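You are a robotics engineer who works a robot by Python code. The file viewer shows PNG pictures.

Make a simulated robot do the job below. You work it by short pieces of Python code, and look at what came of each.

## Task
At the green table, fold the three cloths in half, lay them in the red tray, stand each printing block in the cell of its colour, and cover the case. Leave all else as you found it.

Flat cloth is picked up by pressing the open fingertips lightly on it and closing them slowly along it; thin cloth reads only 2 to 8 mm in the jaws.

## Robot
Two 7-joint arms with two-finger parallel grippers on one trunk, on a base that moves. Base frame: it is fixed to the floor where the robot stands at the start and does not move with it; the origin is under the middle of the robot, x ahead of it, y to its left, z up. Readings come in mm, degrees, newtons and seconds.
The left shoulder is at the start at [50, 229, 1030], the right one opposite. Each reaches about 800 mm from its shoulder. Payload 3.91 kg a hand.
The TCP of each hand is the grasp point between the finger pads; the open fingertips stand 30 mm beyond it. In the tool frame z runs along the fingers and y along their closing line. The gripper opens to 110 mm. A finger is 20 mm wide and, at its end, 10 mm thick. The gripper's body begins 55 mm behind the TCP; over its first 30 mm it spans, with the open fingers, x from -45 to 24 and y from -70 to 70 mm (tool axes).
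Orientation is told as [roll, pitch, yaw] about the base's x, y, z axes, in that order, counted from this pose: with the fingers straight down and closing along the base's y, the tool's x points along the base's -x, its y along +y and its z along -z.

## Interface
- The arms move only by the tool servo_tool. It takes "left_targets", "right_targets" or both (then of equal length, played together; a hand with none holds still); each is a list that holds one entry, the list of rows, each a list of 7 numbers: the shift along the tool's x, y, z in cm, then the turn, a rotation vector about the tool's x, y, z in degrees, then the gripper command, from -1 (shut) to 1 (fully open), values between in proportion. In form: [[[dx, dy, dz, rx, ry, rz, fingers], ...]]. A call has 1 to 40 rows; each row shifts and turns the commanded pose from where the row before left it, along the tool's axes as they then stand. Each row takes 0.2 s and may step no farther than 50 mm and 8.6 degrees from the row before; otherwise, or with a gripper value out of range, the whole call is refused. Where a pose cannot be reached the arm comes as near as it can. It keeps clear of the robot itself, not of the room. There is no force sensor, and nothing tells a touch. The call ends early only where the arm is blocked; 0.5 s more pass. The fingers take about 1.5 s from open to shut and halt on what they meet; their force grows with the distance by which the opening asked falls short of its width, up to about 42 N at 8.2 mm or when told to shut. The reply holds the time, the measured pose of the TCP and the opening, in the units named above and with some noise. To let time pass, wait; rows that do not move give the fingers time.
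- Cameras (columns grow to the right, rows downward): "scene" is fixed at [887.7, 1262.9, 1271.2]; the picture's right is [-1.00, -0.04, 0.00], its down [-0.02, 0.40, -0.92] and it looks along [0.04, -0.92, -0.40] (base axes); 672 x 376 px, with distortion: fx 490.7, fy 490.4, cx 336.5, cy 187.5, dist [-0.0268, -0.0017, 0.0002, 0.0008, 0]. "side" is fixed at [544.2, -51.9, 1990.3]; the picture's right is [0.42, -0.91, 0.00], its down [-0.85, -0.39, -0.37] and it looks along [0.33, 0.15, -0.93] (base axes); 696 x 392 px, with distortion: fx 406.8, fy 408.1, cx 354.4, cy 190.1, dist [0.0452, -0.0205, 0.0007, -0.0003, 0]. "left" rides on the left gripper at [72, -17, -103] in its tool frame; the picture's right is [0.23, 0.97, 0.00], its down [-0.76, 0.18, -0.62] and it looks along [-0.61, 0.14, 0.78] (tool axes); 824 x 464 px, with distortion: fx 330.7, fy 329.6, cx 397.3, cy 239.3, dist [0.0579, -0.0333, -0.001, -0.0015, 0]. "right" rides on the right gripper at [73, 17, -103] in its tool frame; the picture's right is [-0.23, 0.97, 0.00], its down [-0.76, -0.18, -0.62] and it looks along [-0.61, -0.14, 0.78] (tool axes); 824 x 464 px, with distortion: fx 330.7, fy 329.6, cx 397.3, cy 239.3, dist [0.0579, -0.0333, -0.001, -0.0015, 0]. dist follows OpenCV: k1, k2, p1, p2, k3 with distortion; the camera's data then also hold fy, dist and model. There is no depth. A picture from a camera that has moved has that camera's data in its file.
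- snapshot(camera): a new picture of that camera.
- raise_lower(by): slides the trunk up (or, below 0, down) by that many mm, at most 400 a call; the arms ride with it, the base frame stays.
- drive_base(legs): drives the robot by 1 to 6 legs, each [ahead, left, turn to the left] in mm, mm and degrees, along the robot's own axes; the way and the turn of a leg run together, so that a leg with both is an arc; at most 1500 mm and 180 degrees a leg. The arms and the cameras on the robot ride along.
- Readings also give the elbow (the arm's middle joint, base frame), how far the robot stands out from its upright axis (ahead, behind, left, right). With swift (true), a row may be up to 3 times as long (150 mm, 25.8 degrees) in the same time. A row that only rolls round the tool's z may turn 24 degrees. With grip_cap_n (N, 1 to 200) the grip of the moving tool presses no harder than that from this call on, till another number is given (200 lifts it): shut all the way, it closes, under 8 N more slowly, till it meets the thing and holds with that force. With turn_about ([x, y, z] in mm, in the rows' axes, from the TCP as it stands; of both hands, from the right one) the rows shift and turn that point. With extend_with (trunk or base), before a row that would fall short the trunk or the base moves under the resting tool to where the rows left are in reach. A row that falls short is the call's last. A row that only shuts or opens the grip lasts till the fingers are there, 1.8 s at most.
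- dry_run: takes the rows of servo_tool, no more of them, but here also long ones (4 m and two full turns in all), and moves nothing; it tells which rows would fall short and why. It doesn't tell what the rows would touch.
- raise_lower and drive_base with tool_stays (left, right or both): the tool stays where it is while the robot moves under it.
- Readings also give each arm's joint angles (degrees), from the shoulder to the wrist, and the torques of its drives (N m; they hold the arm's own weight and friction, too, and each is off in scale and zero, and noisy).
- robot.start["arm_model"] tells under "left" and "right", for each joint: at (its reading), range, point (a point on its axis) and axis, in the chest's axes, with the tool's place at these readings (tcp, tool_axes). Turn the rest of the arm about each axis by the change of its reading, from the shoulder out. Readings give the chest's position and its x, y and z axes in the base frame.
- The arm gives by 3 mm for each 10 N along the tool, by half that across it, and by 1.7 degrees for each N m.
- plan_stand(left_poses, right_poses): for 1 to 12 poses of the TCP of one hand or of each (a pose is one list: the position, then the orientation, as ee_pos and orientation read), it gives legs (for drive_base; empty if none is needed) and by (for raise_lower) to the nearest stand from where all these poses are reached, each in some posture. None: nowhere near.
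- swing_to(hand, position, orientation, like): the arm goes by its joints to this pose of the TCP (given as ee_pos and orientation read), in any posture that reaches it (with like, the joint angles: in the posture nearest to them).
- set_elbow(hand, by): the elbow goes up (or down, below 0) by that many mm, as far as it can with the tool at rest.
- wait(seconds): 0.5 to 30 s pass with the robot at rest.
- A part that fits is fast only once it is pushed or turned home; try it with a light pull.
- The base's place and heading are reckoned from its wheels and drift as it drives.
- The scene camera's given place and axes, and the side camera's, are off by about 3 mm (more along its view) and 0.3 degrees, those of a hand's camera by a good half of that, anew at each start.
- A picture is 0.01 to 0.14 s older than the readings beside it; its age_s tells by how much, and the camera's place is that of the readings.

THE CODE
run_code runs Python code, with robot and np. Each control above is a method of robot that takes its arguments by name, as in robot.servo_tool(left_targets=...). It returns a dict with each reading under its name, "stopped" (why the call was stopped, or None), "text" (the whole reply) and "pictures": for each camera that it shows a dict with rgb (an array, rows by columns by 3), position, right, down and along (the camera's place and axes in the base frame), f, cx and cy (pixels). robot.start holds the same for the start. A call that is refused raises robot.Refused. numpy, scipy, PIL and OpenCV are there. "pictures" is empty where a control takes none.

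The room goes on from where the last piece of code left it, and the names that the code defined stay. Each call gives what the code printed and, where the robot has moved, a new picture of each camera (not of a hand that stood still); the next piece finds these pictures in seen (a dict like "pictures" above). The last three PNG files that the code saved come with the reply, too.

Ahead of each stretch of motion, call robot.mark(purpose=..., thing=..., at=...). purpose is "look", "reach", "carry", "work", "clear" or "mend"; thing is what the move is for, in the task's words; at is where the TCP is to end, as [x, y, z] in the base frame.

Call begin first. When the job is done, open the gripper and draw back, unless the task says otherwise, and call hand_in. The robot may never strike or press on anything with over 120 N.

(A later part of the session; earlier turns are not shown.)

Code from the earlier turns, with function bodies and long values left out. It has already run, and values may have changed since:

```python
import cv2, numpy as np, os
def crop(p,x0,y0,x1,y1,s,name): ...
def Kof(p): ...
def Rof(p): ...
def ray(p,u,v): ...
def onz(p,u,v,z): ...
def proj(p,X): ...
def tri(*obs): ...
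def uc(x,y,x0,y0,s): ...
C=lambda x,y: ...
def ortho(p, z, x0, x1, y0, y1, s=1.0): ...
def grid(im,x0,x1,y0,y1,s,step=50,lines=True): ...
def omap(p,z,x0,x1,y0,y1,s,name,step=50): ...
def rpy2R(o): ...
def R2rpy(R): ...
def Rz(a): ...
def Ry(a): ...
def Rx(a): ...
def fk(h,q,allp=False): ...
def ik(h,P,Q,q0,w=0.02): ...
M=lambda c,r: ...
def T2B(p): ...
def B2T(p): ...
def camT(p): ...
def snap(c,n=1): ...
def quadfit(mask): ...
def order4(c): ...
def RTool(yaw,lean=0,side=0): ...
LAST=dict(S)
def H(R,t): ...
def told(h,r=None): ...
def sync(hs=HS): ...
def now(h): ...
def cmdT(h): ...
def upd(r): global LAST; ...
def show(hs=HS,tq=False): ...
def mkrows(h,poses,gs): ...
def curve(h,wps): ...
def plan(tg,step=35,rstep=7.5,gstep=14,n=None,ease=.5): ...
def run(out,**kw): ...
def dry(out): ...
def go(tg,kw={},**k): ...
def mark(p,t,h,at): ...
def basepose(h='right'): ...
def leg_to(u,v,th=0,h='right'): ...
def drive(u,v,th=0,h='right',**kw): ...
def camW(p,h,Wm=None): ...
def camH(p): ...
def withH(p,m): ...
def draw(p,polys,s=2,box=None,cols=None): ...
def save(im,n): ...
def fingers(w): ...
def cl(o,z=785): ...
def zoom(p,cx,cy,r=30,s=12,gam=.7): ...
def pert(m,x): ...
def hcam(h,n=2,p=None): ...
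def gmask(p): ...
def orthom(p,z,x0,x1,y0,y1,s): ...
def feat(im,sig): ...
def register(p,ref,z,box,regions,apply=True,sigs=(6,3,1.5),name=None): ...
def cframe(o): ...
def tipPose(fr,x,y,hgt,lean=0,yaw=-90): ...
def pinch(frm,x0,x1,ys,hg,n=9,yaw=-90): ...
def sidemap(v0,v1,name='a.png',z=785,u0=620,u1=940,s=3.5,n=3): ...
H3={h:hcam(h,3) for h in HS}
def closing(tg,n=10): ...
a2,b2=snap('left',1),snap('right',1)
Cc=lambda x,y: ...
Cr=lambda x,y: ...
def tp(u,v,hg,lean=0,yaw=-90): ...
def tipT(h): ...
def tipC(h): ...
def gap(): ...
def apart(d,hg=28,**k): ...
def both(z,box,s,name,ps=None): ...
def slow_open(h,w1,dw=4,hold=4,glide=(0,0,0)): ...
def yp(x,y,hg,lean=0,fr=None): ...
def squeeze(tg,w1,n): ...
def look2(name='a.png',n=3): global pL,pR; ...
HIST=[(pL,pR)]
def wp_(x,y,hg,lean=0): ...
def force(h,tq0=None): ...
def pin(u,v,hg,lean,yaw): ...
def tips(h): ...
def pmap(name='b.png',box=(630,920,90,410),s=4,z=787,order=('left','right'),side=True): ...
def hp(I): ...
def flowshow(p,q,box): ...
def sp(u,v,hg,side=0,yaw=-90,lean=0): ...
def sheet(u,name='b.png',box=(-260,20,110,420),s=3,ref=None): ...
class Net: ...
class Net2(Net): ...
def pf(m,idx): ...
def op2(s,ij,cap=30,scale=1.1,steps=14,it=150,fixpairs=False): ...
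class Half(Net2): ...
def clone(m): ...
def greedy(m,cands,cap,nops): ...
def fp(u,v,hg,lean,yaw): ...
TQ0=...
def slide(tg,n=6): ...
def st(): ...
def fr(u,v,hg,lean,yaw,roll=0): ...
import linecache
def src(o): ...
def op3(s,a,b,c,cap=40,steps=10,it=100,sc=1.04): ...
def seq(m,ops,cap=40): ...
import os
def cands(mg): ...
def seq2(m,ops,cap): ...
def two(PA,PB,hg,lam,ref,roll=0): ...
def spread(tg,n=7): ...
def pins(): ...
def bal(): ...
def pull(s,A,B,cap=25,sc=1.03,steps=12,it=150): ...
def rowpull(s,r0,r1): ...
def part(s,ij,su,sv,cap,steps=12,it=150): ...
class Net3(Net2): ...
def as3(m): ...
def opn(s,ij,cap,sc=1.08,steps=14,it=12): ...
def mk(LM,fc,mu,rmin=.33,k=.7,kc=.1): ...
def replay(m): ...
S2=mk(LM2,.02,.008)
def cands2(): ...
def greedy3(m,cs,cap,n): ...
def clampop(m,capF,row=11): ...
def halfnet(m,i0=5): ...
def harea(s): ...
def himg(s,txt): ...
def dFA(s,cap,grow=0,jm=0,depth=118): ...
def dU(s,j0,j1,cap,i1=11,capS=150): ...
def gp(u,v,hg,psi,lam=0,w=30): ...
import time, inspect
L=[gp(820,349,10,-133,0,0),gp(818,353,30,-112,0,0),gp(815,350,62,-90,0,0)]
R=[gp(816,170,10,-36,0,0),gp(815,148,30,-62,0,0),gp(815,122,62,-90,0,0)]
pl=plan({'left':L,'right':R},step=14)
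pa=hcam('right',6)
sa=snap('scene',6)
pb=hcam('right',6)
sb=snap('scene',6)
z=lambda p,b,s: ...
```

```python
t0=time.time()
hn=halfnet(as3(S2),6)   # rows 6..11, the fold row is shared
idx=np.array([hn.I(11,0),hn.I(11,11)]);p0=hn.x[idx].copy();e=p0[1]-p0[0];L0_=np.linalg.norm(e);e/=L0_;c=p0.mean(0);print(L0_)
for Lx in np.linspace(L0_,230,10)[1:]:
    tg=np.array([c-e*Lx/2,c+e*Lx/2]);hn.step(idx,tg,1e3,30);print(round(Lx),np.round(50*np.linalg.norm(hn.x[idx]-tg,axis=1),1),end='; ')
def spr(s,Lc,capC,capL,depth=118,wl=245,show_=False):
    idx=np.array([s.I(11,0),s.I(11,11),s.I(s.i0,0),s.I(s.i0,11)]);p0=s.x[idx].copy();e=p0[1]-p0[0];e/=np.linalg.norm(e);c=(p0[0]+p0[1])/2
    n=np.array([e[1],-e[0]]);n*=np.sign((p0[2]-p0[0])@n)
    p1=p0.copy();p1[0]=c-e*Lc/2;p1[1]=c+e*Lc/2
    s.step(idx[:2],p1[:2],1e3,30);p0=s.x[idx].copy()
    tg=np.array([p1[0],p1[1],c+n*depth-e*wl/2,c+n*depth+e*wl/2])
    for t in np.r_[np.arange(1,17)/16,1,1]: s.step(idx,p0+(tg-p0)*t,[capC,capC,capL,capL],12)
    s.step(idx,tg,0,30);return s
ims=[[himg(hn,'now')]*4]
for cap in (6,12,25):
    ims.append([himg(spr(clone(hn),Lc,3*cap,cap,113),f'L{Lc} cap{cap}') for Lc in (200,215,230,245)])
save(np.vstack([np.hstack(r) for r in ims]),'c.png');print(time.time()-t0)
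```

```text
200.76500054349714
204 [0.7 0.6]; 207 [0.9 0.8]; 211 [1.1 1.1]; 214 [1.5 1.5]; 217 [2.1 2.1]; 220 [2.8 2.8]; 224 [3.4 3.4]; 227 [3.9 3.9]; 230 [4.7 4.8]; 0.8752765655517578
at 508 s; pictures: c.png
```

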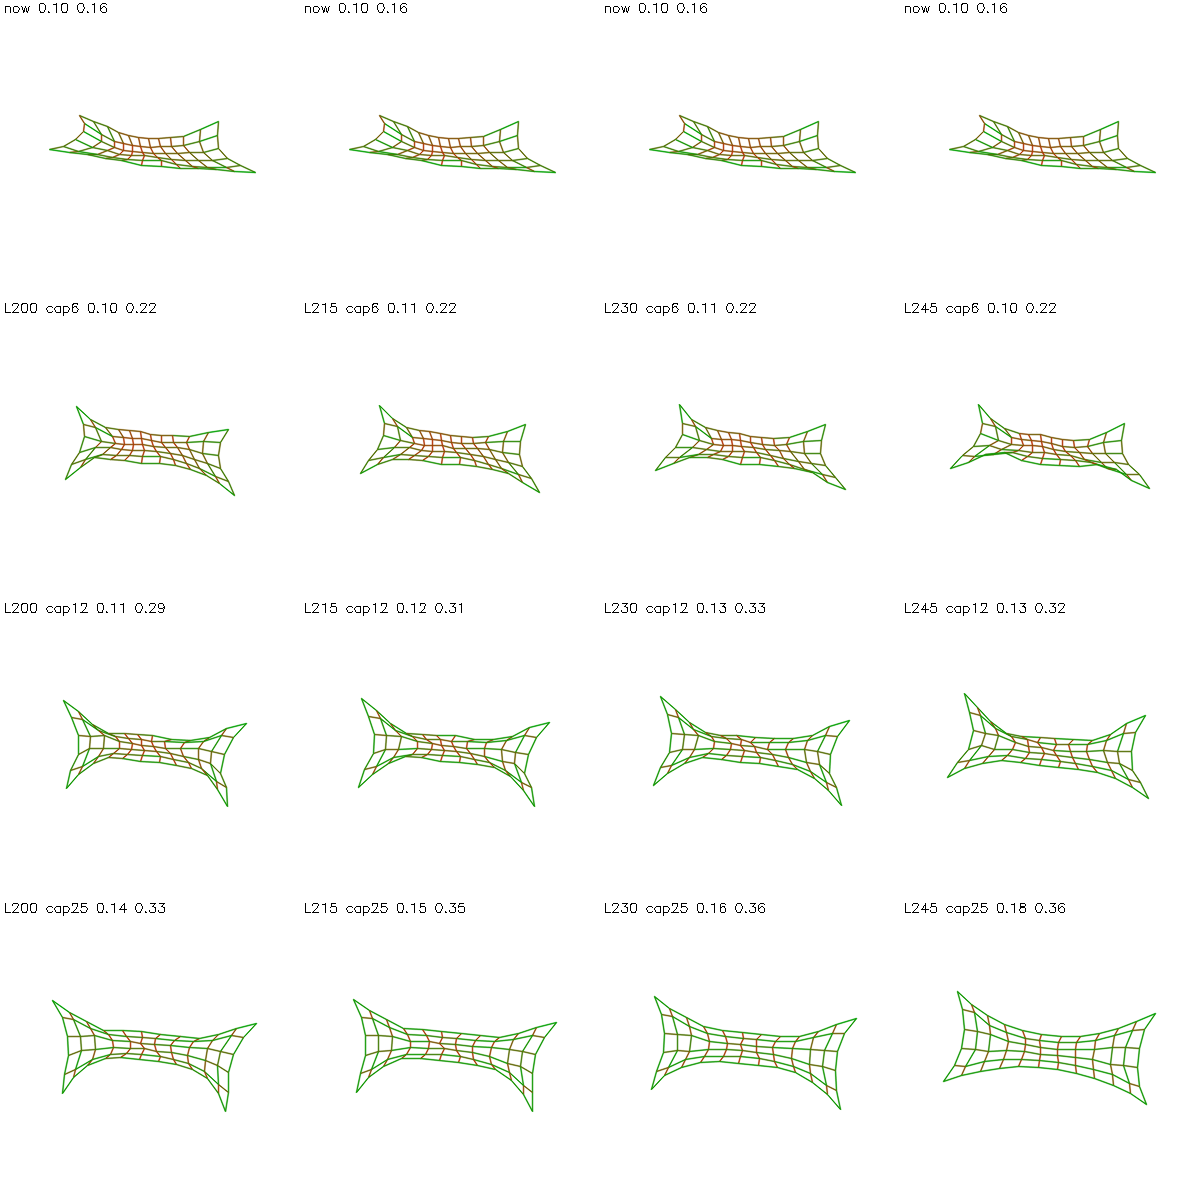

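```python
ks=[k for k in linecache.cache if not k.endswith('.py')]
print(len(ks),ks[:3],ks[-3:])
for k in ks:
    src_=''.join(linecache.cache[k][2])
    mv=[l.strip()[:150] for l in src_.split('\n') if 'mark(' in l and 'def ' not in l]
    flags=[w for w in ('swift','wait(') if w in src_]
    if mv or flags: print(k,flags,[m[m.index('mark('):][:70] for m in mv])
```

```text
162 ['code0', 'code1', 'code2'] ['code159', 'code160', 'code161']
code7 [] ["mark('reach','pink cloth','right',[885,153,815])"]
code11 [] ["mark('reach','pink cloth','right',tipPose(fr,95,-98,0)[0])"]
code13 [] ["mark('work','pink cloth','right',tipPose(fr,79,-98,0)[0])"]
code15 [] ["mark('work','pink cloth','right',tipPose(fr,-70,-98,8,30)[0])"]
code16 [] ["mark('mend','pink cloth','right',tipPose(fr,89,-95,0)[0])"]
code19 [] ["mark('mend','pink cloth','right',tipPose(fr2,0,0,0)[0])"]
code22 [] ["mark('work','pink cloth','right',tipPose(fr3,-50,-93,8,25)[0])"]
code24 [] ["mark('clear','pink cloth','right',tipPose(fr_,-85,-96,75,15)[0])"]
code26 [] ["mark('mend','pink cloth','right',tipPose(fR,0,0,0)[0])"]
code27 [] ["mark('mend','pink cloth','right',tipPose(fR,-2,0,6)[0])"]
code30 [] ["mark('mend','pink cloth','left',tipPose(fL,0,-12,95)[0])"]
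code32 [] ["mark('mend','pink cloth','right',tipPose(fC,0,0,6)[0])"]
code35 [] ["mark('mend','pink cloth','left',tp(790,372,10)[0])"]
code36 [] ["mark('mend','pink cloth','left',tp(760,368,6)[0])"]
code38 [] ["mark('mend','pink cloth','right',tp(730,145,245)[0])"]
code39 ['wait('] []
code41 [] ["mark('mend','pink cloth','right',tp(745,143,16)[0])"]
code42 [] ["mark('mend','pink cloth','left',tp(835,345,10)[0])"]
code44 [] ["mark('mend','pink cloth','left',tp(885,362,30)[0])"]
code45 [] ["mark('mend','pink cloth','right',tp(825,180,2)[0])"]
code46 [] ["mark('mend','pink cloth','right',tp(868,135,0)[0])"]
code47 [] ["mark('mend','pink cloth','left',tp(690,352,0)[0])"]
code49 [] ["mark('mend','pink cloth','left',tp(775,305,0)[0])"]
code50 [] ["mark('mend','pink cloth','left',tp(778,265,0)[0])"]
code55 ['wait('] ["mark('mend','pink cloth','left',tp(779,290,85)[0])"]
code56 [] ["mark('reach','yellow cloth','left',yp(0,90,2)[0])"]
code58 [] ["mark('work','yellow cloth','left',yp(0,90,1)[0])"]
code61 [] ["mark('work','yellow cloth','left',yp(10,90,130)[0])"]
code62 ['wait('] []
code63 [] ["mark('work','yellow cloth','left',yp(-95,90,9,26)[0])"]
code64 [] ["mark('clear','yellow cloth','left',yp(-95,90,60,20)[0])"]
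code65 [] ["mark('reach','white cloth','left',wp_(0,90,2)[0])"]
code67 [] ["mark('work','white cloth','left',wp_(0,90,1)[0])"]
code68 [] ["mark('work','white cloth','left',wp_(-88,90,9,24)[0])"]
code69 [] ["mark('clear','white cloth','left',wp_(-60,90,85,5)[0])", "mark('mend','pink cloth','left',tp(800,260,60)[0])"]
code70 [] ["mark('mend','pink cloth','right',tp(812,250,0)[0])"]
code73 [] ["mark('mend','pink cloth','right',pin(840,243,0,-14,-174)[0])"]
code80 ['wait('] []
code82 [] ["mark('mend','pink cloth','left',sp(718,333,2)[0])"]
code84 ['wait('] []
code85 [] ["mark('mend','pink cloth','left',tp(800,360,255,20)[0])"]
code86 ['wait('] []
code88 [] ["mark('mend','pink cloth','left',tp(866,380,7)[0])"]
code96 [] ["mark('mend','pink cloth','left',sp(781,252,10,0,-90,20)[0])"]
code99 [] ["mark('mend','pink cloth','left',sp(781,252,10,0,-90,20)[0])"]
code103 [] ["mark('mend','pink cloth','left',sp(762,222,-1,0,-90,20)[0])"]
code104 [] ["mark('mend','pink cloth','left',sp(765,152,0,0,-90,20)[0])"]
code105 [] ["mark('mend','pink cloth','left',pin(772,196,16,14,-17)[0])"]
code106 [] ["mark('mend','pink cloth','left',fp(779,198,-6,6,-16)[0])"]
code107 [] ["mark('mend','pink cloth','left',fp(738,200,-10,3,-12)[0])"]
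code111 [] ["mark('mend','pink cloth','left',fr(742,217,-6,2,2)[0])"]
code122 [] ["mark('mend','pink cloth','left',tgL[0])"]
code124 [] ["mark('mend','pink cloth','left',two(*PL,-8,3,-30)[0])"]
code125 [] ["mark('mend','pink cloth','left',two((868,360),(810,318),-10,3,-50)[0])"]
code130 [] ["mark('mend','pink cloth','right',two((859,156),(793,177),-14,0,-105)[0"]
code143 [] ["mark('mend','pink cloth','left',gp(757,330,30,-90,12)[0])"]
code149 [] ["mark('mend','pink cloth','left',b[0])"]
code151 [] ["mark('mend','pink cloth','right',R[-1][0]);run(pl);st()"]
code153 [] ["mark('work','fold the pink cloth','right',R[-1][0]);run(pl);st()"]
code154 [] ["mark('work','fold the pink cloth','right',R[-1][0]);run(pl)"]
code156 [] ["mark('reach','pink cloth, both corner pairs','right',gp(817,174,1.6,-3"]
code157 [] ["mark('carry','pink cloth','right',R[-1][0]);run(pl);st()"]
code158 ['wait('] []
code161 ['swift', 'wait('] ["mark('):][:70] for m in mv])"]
at 508 s; pictures: none, as the robot has not moved
```

```python
mark('mend','pink cloth','right',gp(815,114,62,-90)[0])
def ten(): 
    return round(now('left')[1,3]-now('right')[1,3],1),force('right',TQ0['right'])[1].round(1),force('left',TQ0['left'])[1].round(1),(now('right')[1,3]-cmdT('right')[1,3]).round(1),(now('left')[1,3]-cmdT('left')[1,3]).round(1)
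print(ten())
for dv_ in (2.5,5,7.5,10):
    slide({'left':gp(815,350+dv_,62,-90,0,0),'right':gp(815,122-dv_,62,-90,0,0)},n=1);t_=ten();print(t_)
    if (t_[1]-t_[2])/2>14: break
look2('a.png')
```

```text
(np.float64(225.9), np.float64(5.6), np.float64(-6.5), np.float64(2.2), np.float64(0.1))
(np.float64(229.1), np.float64(6.2), np.float64(-8.5), np.float64(2.7), np.float64(-1.2))
(np.float64(232.7), np.float64(8.8), np.float64(-9.7), np.float64(3.9), np.float64(-1.4))
(np.float64(235.9), np.float64(11.0), np.float64(-10.1), np.float64(4.7), np.float64(-2.4))
(np.float64(240.3), np.float64(12.4), np.float64(-10.9), np.float64(5.0), np.float64(-2.6))
at 511 s; pictures: scene, right, left, side, a.png
```

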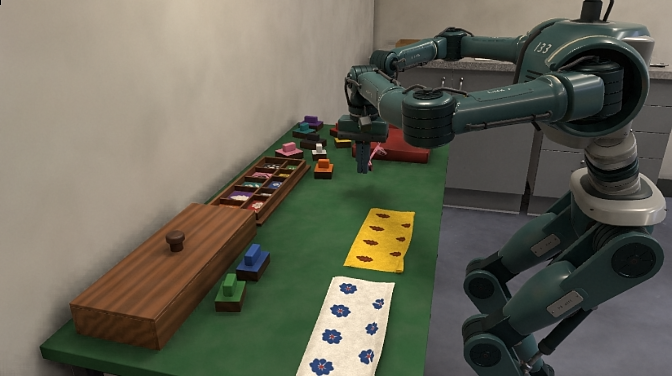

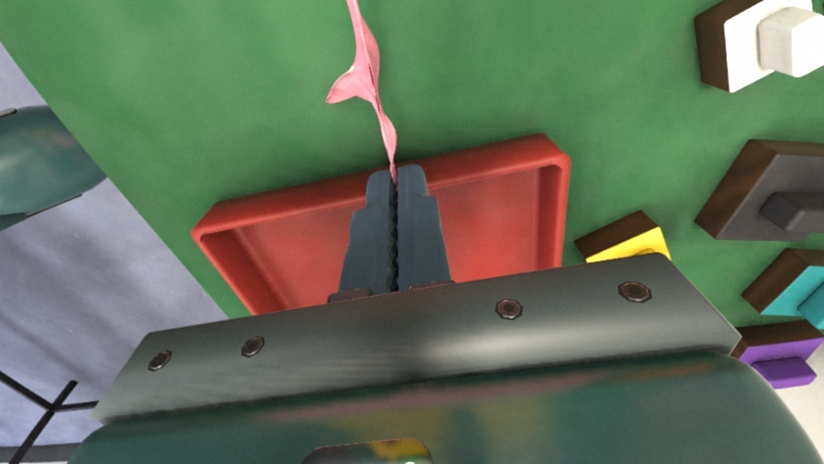

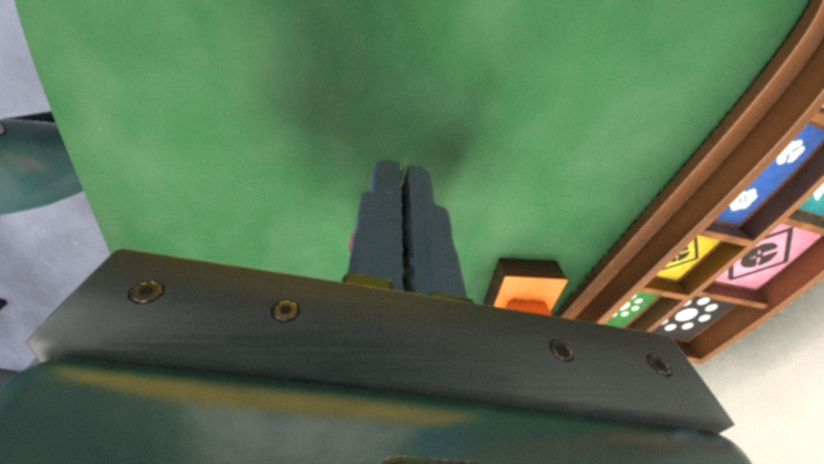

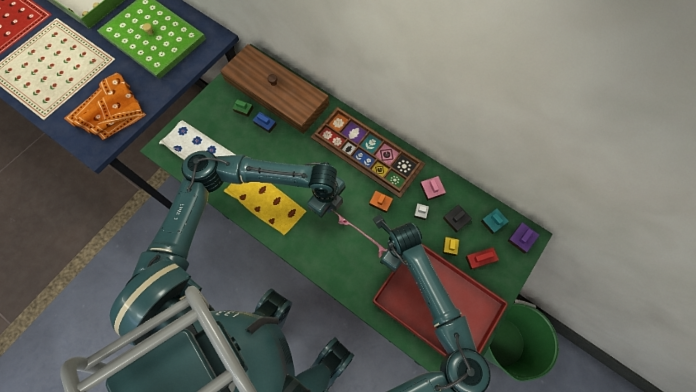

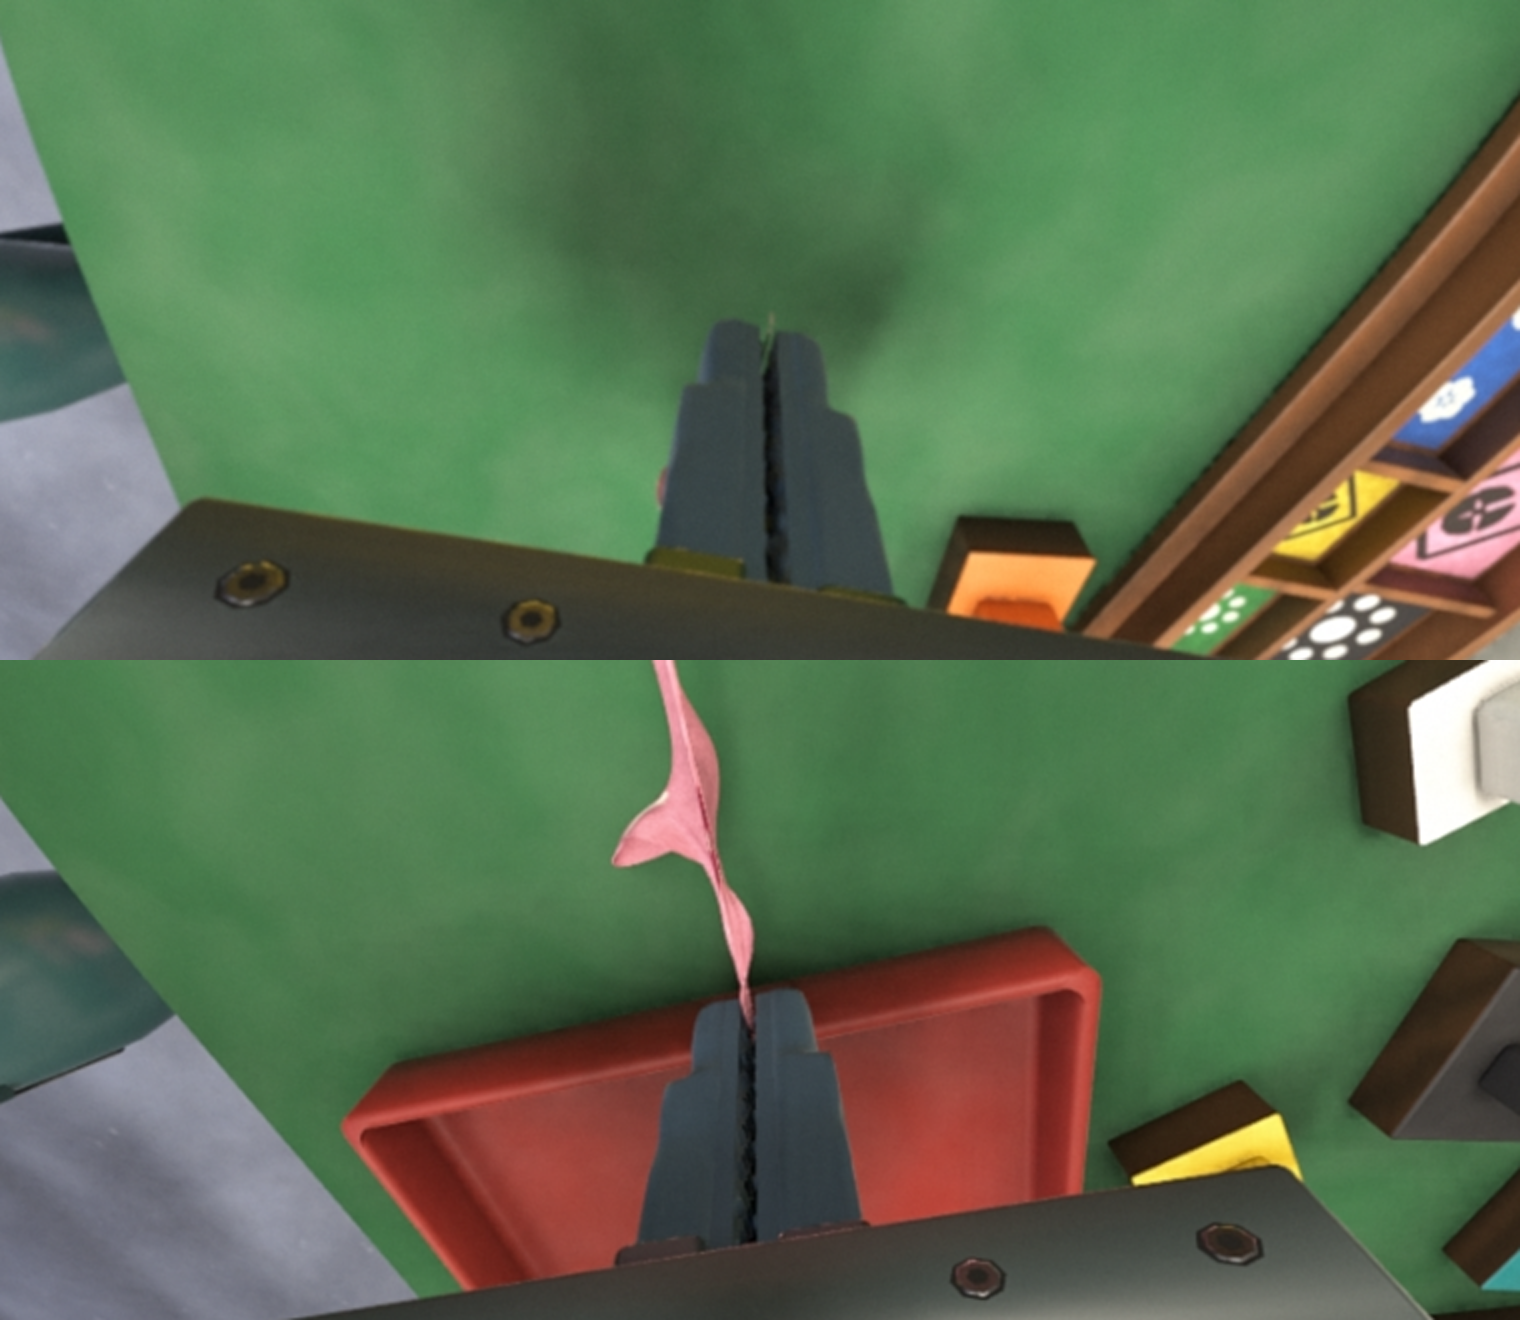

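```python
for dv_ in (13,16,19):
    slide({'left':gp(815,350+dv_,62,-90,0,0),'right':gp(815,122-dv_,62,-90,0,0)},n=1);t_=ten();print([float(x) for x in t_],LAST['left_width'],LAST['right_width'])
    if (t_[1]-t_[2])/2>17: break
look2('a.png')
```

```text
[245.6, 14.8, -12.2, 5.5, -2.9] 1.8 1.8
[249.6, 15.8, -13.5, 6.4, -4.0] 1.8 1.8
[254.9, 16.4, -14.2, 6.6, -4.5] 1.8 1.8
at 513 s; pictures: scene, right, left, side, a.png
```

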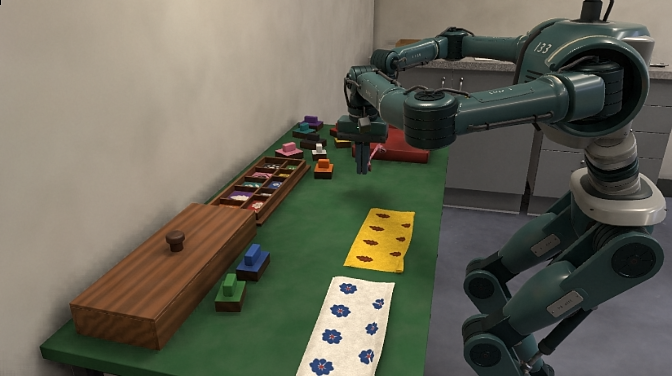

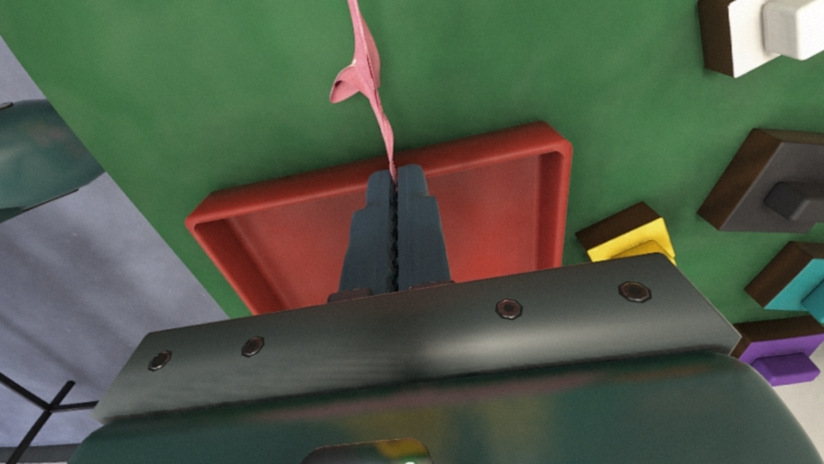

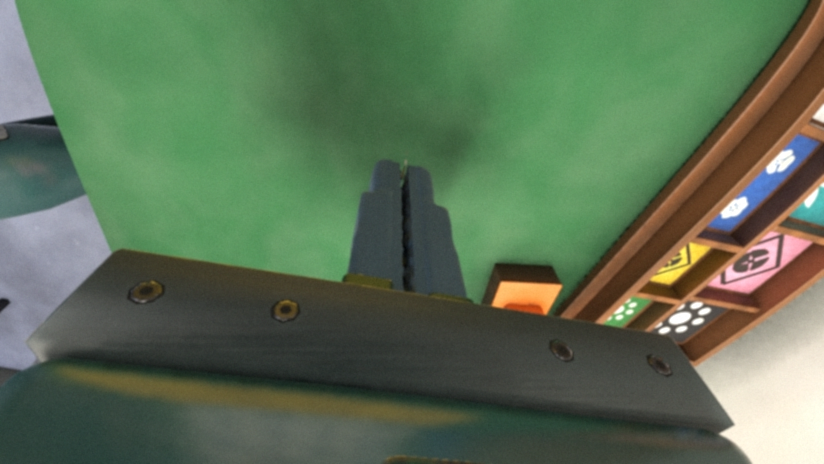

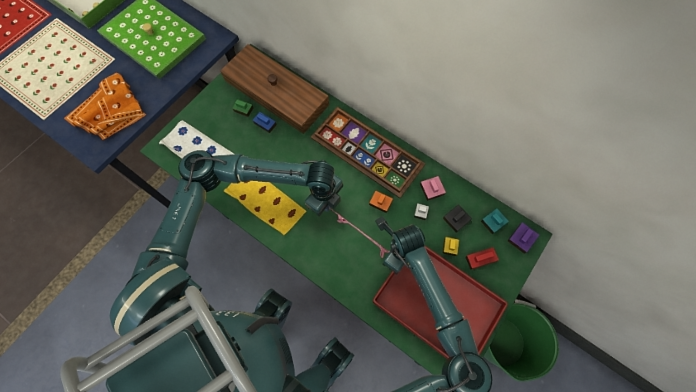

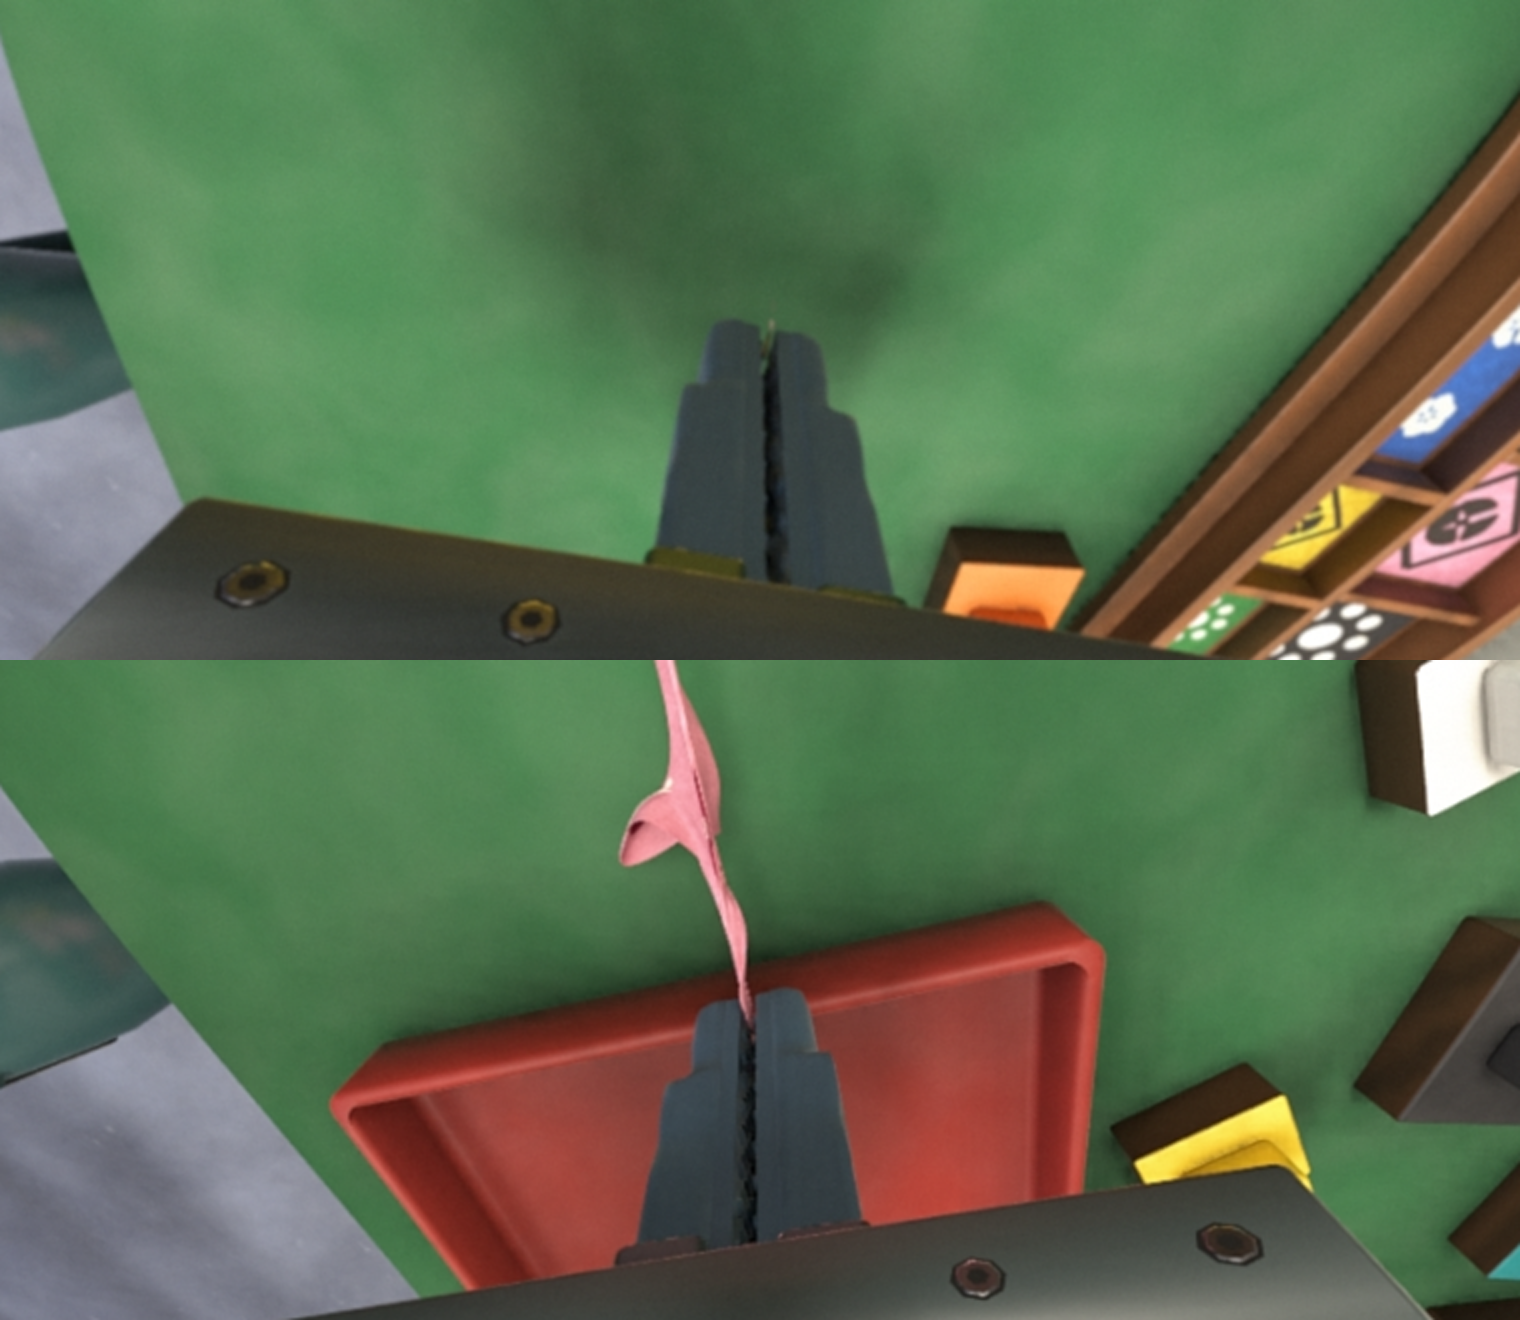

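```python
def ispic(o): return isinstance(o,dict) and 'rgb' in o
found={}
def walk(o,name,d=0):
    if ispic(o): found[name]=o;return
    if d>2: return
    if isinstance(o,dict):
        for k,v in list(o.items())[:60]: walk(v,f'{name}[{k!r}]',d+1)
    elif isinstance(o,(list,tuple)) and len(o)<60:
        for k,v in enumerate(o): walk(v,f'{name}[{k}]',d+1)
for k,v in list(globals().items()):
    if not k.startswith('_') and k not in('found',): walk(v,k)
seen_={};th_=[]
for k,p in found.items():
    key=int(p['rgb'][::7,::7].astype(np.int64).sum())
    if key in seen_: continue
    seen_[key]=k;t=cv2.resize(p['rgb'],(320,180),interpolation=cv2.INTER_AREA).copy();cv2.putText(t,k,(3,14),0,.5,(255,255,0),1);th_.append(t)
print(len(th_));th_+= [np.zeros_like(th_[0])]*(-len(th_)%6)
save(np.vstack([np.hstack(th_[i:i+6]) for i in range(0,len(th_),6)]),'c.png')
print(os.listdir('.'))
```

```text
70
['now.json', '.link', 'l2.png', '.new', 'a.png', '.mark', 'c.png', '.shown', 's1.png', 'printed.txt', 'pics', 'b.png']
at 513 s; pictures: none, as the robot has not moved
```

```python
th2=[cv2.resize(t,(300,170),interpolation=cv2.INTER_AREA) for t in th_]
save(np.vstack([np.hstack(th2[i:i+6]) for i in range(0,36,6)]),'a.png');save(np.vstack([np.hstack(th2[i:i+6]) for i in range(36,72,6)]),'b.png')
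```

```text
at 513 s; pictures: a.png, b.png
```

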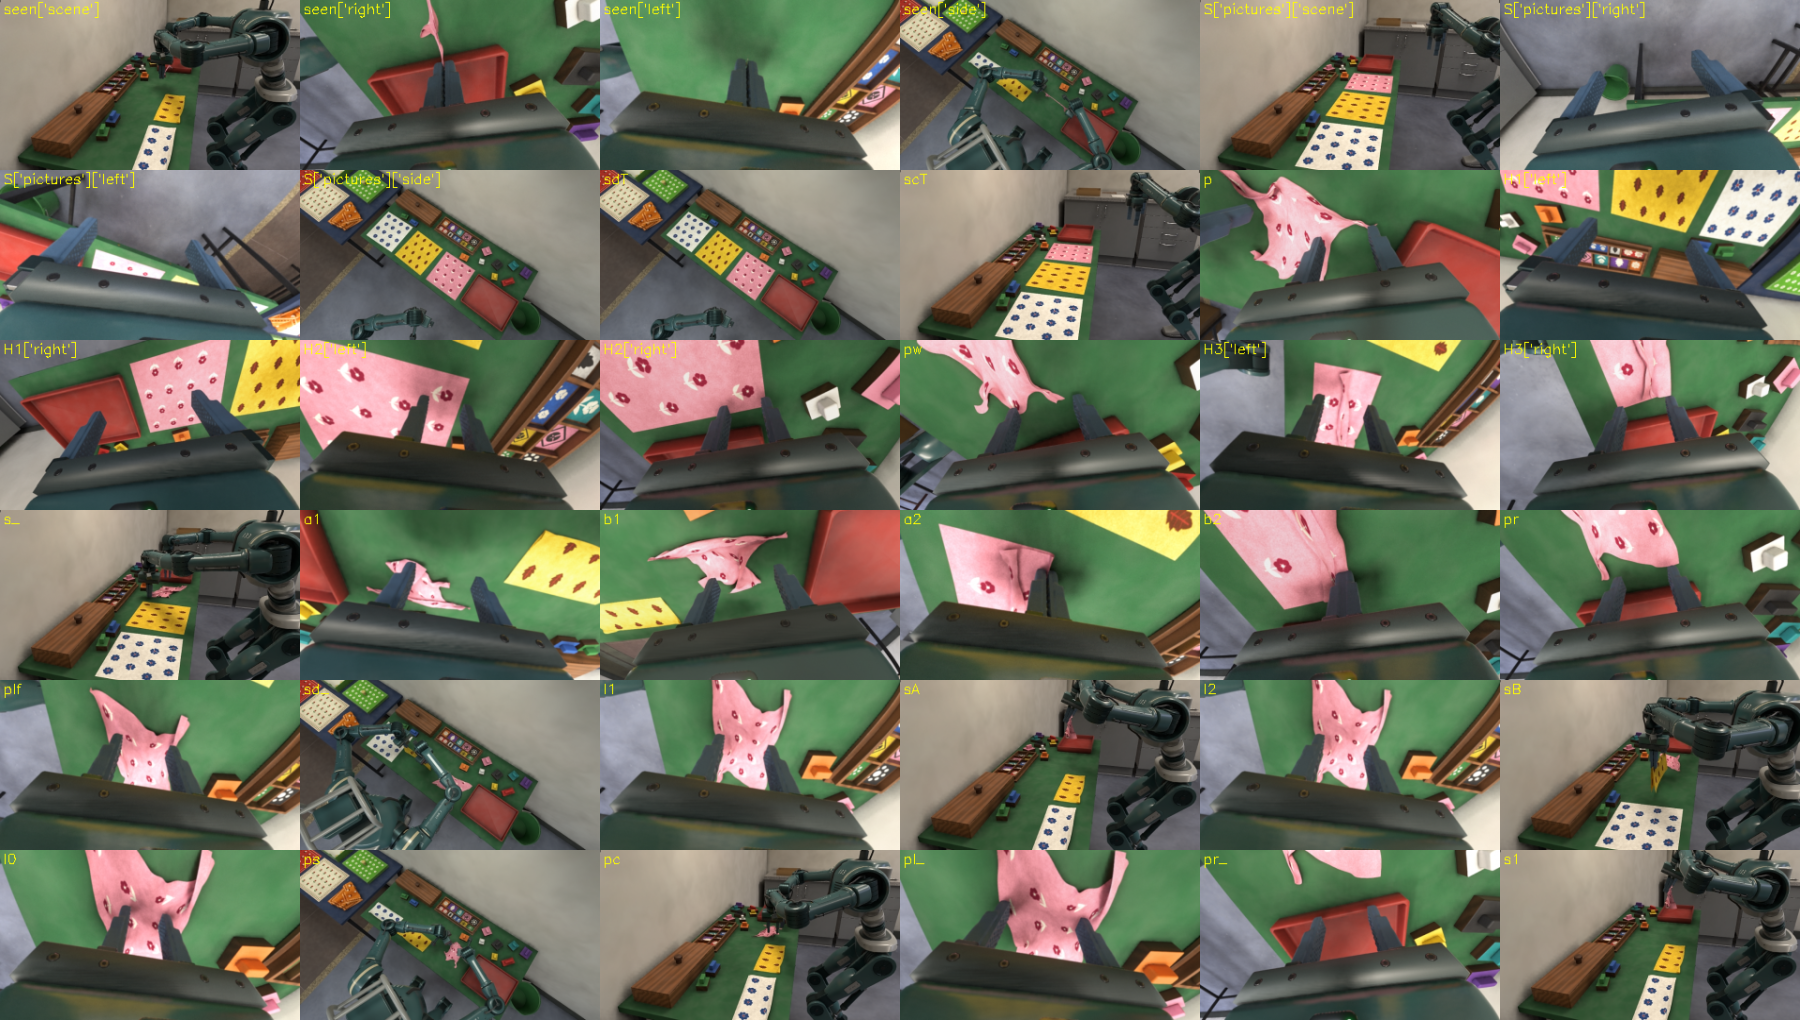

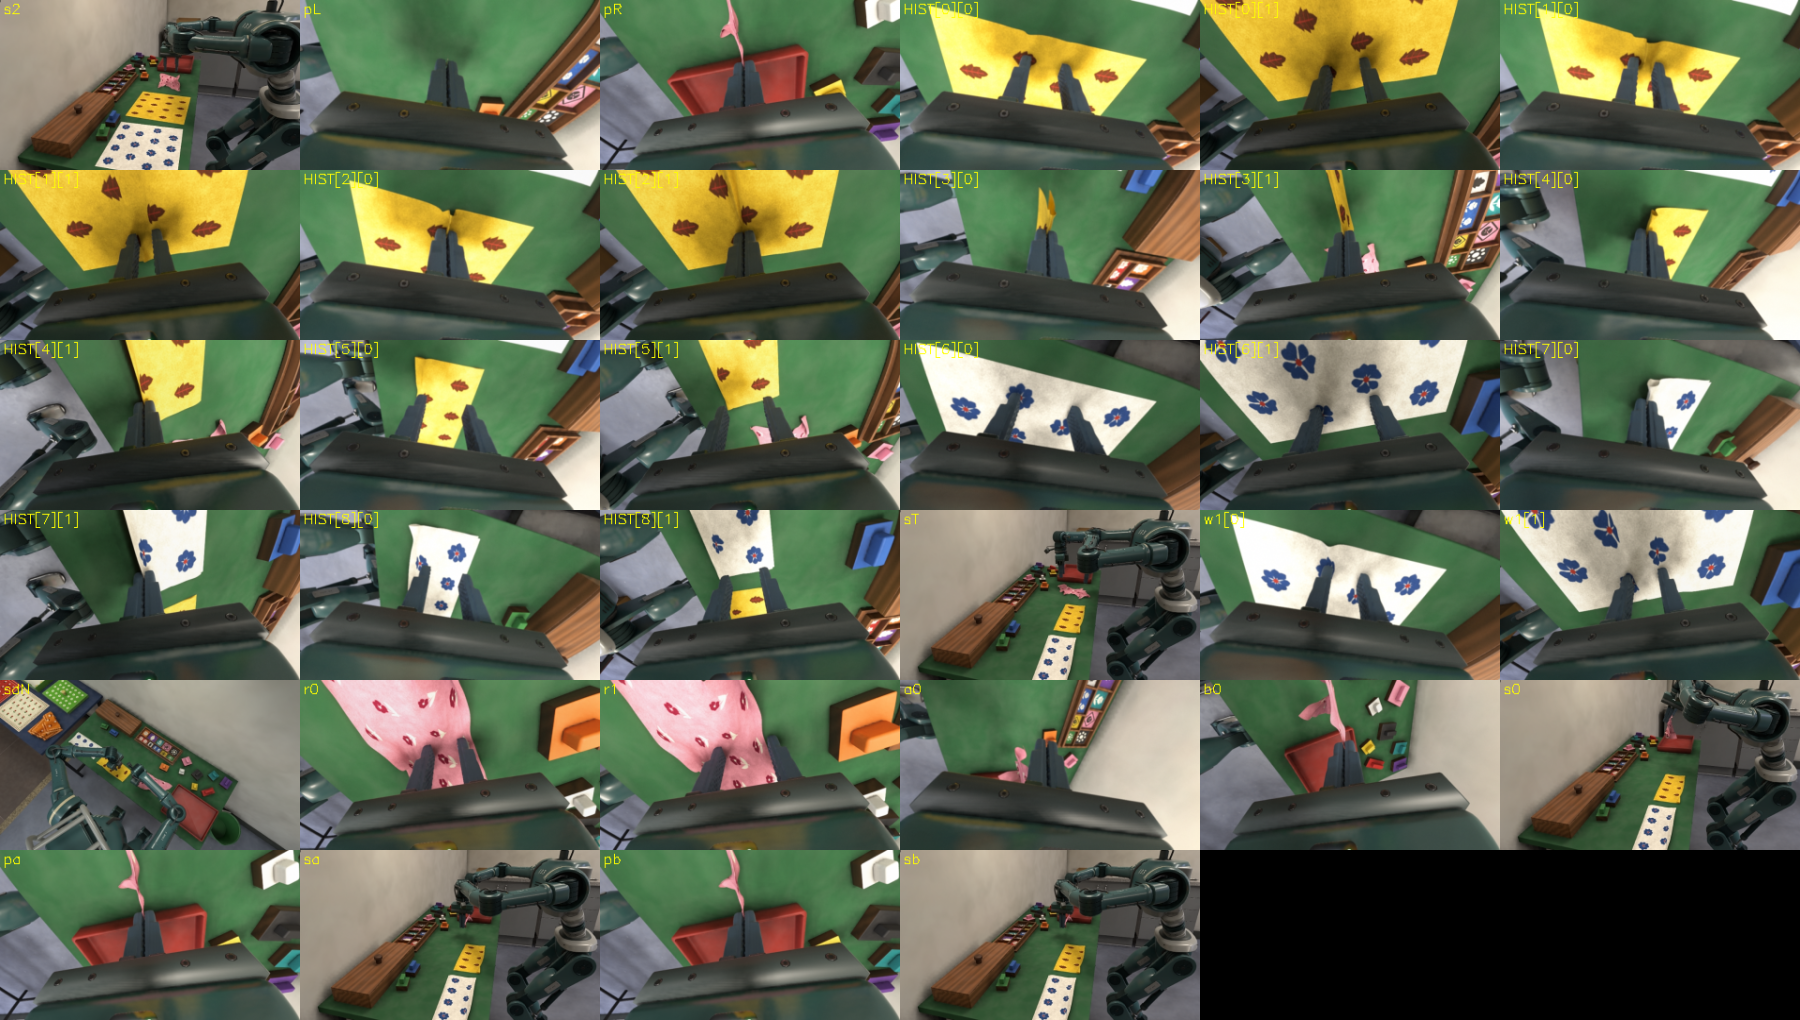

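```python
zz=lambda p,b=(230,30,590,260),s=2.5:cv2.resize(p['rgb'][b[1]:b[3],b[0]:b[2]],None,fx=s,fy=s,interpolation=cv2.INTER_CUBIC)
save(np.vstack([np.hstack([zz(HIST[i][0]),zz(HIST[i][1],(230,0,590,230))]) for i in (1,2,3)]),'a.png')
save(np.vstack([np.hstack([zz(a_),zz(b_,(230,0,590,230))]) for a_,b_ in (HIST[8],(H3['left'],H3['right']),(a2,b2))]),'b.png')
```

```text
at 513 s; pictures: a.png, b.png
```

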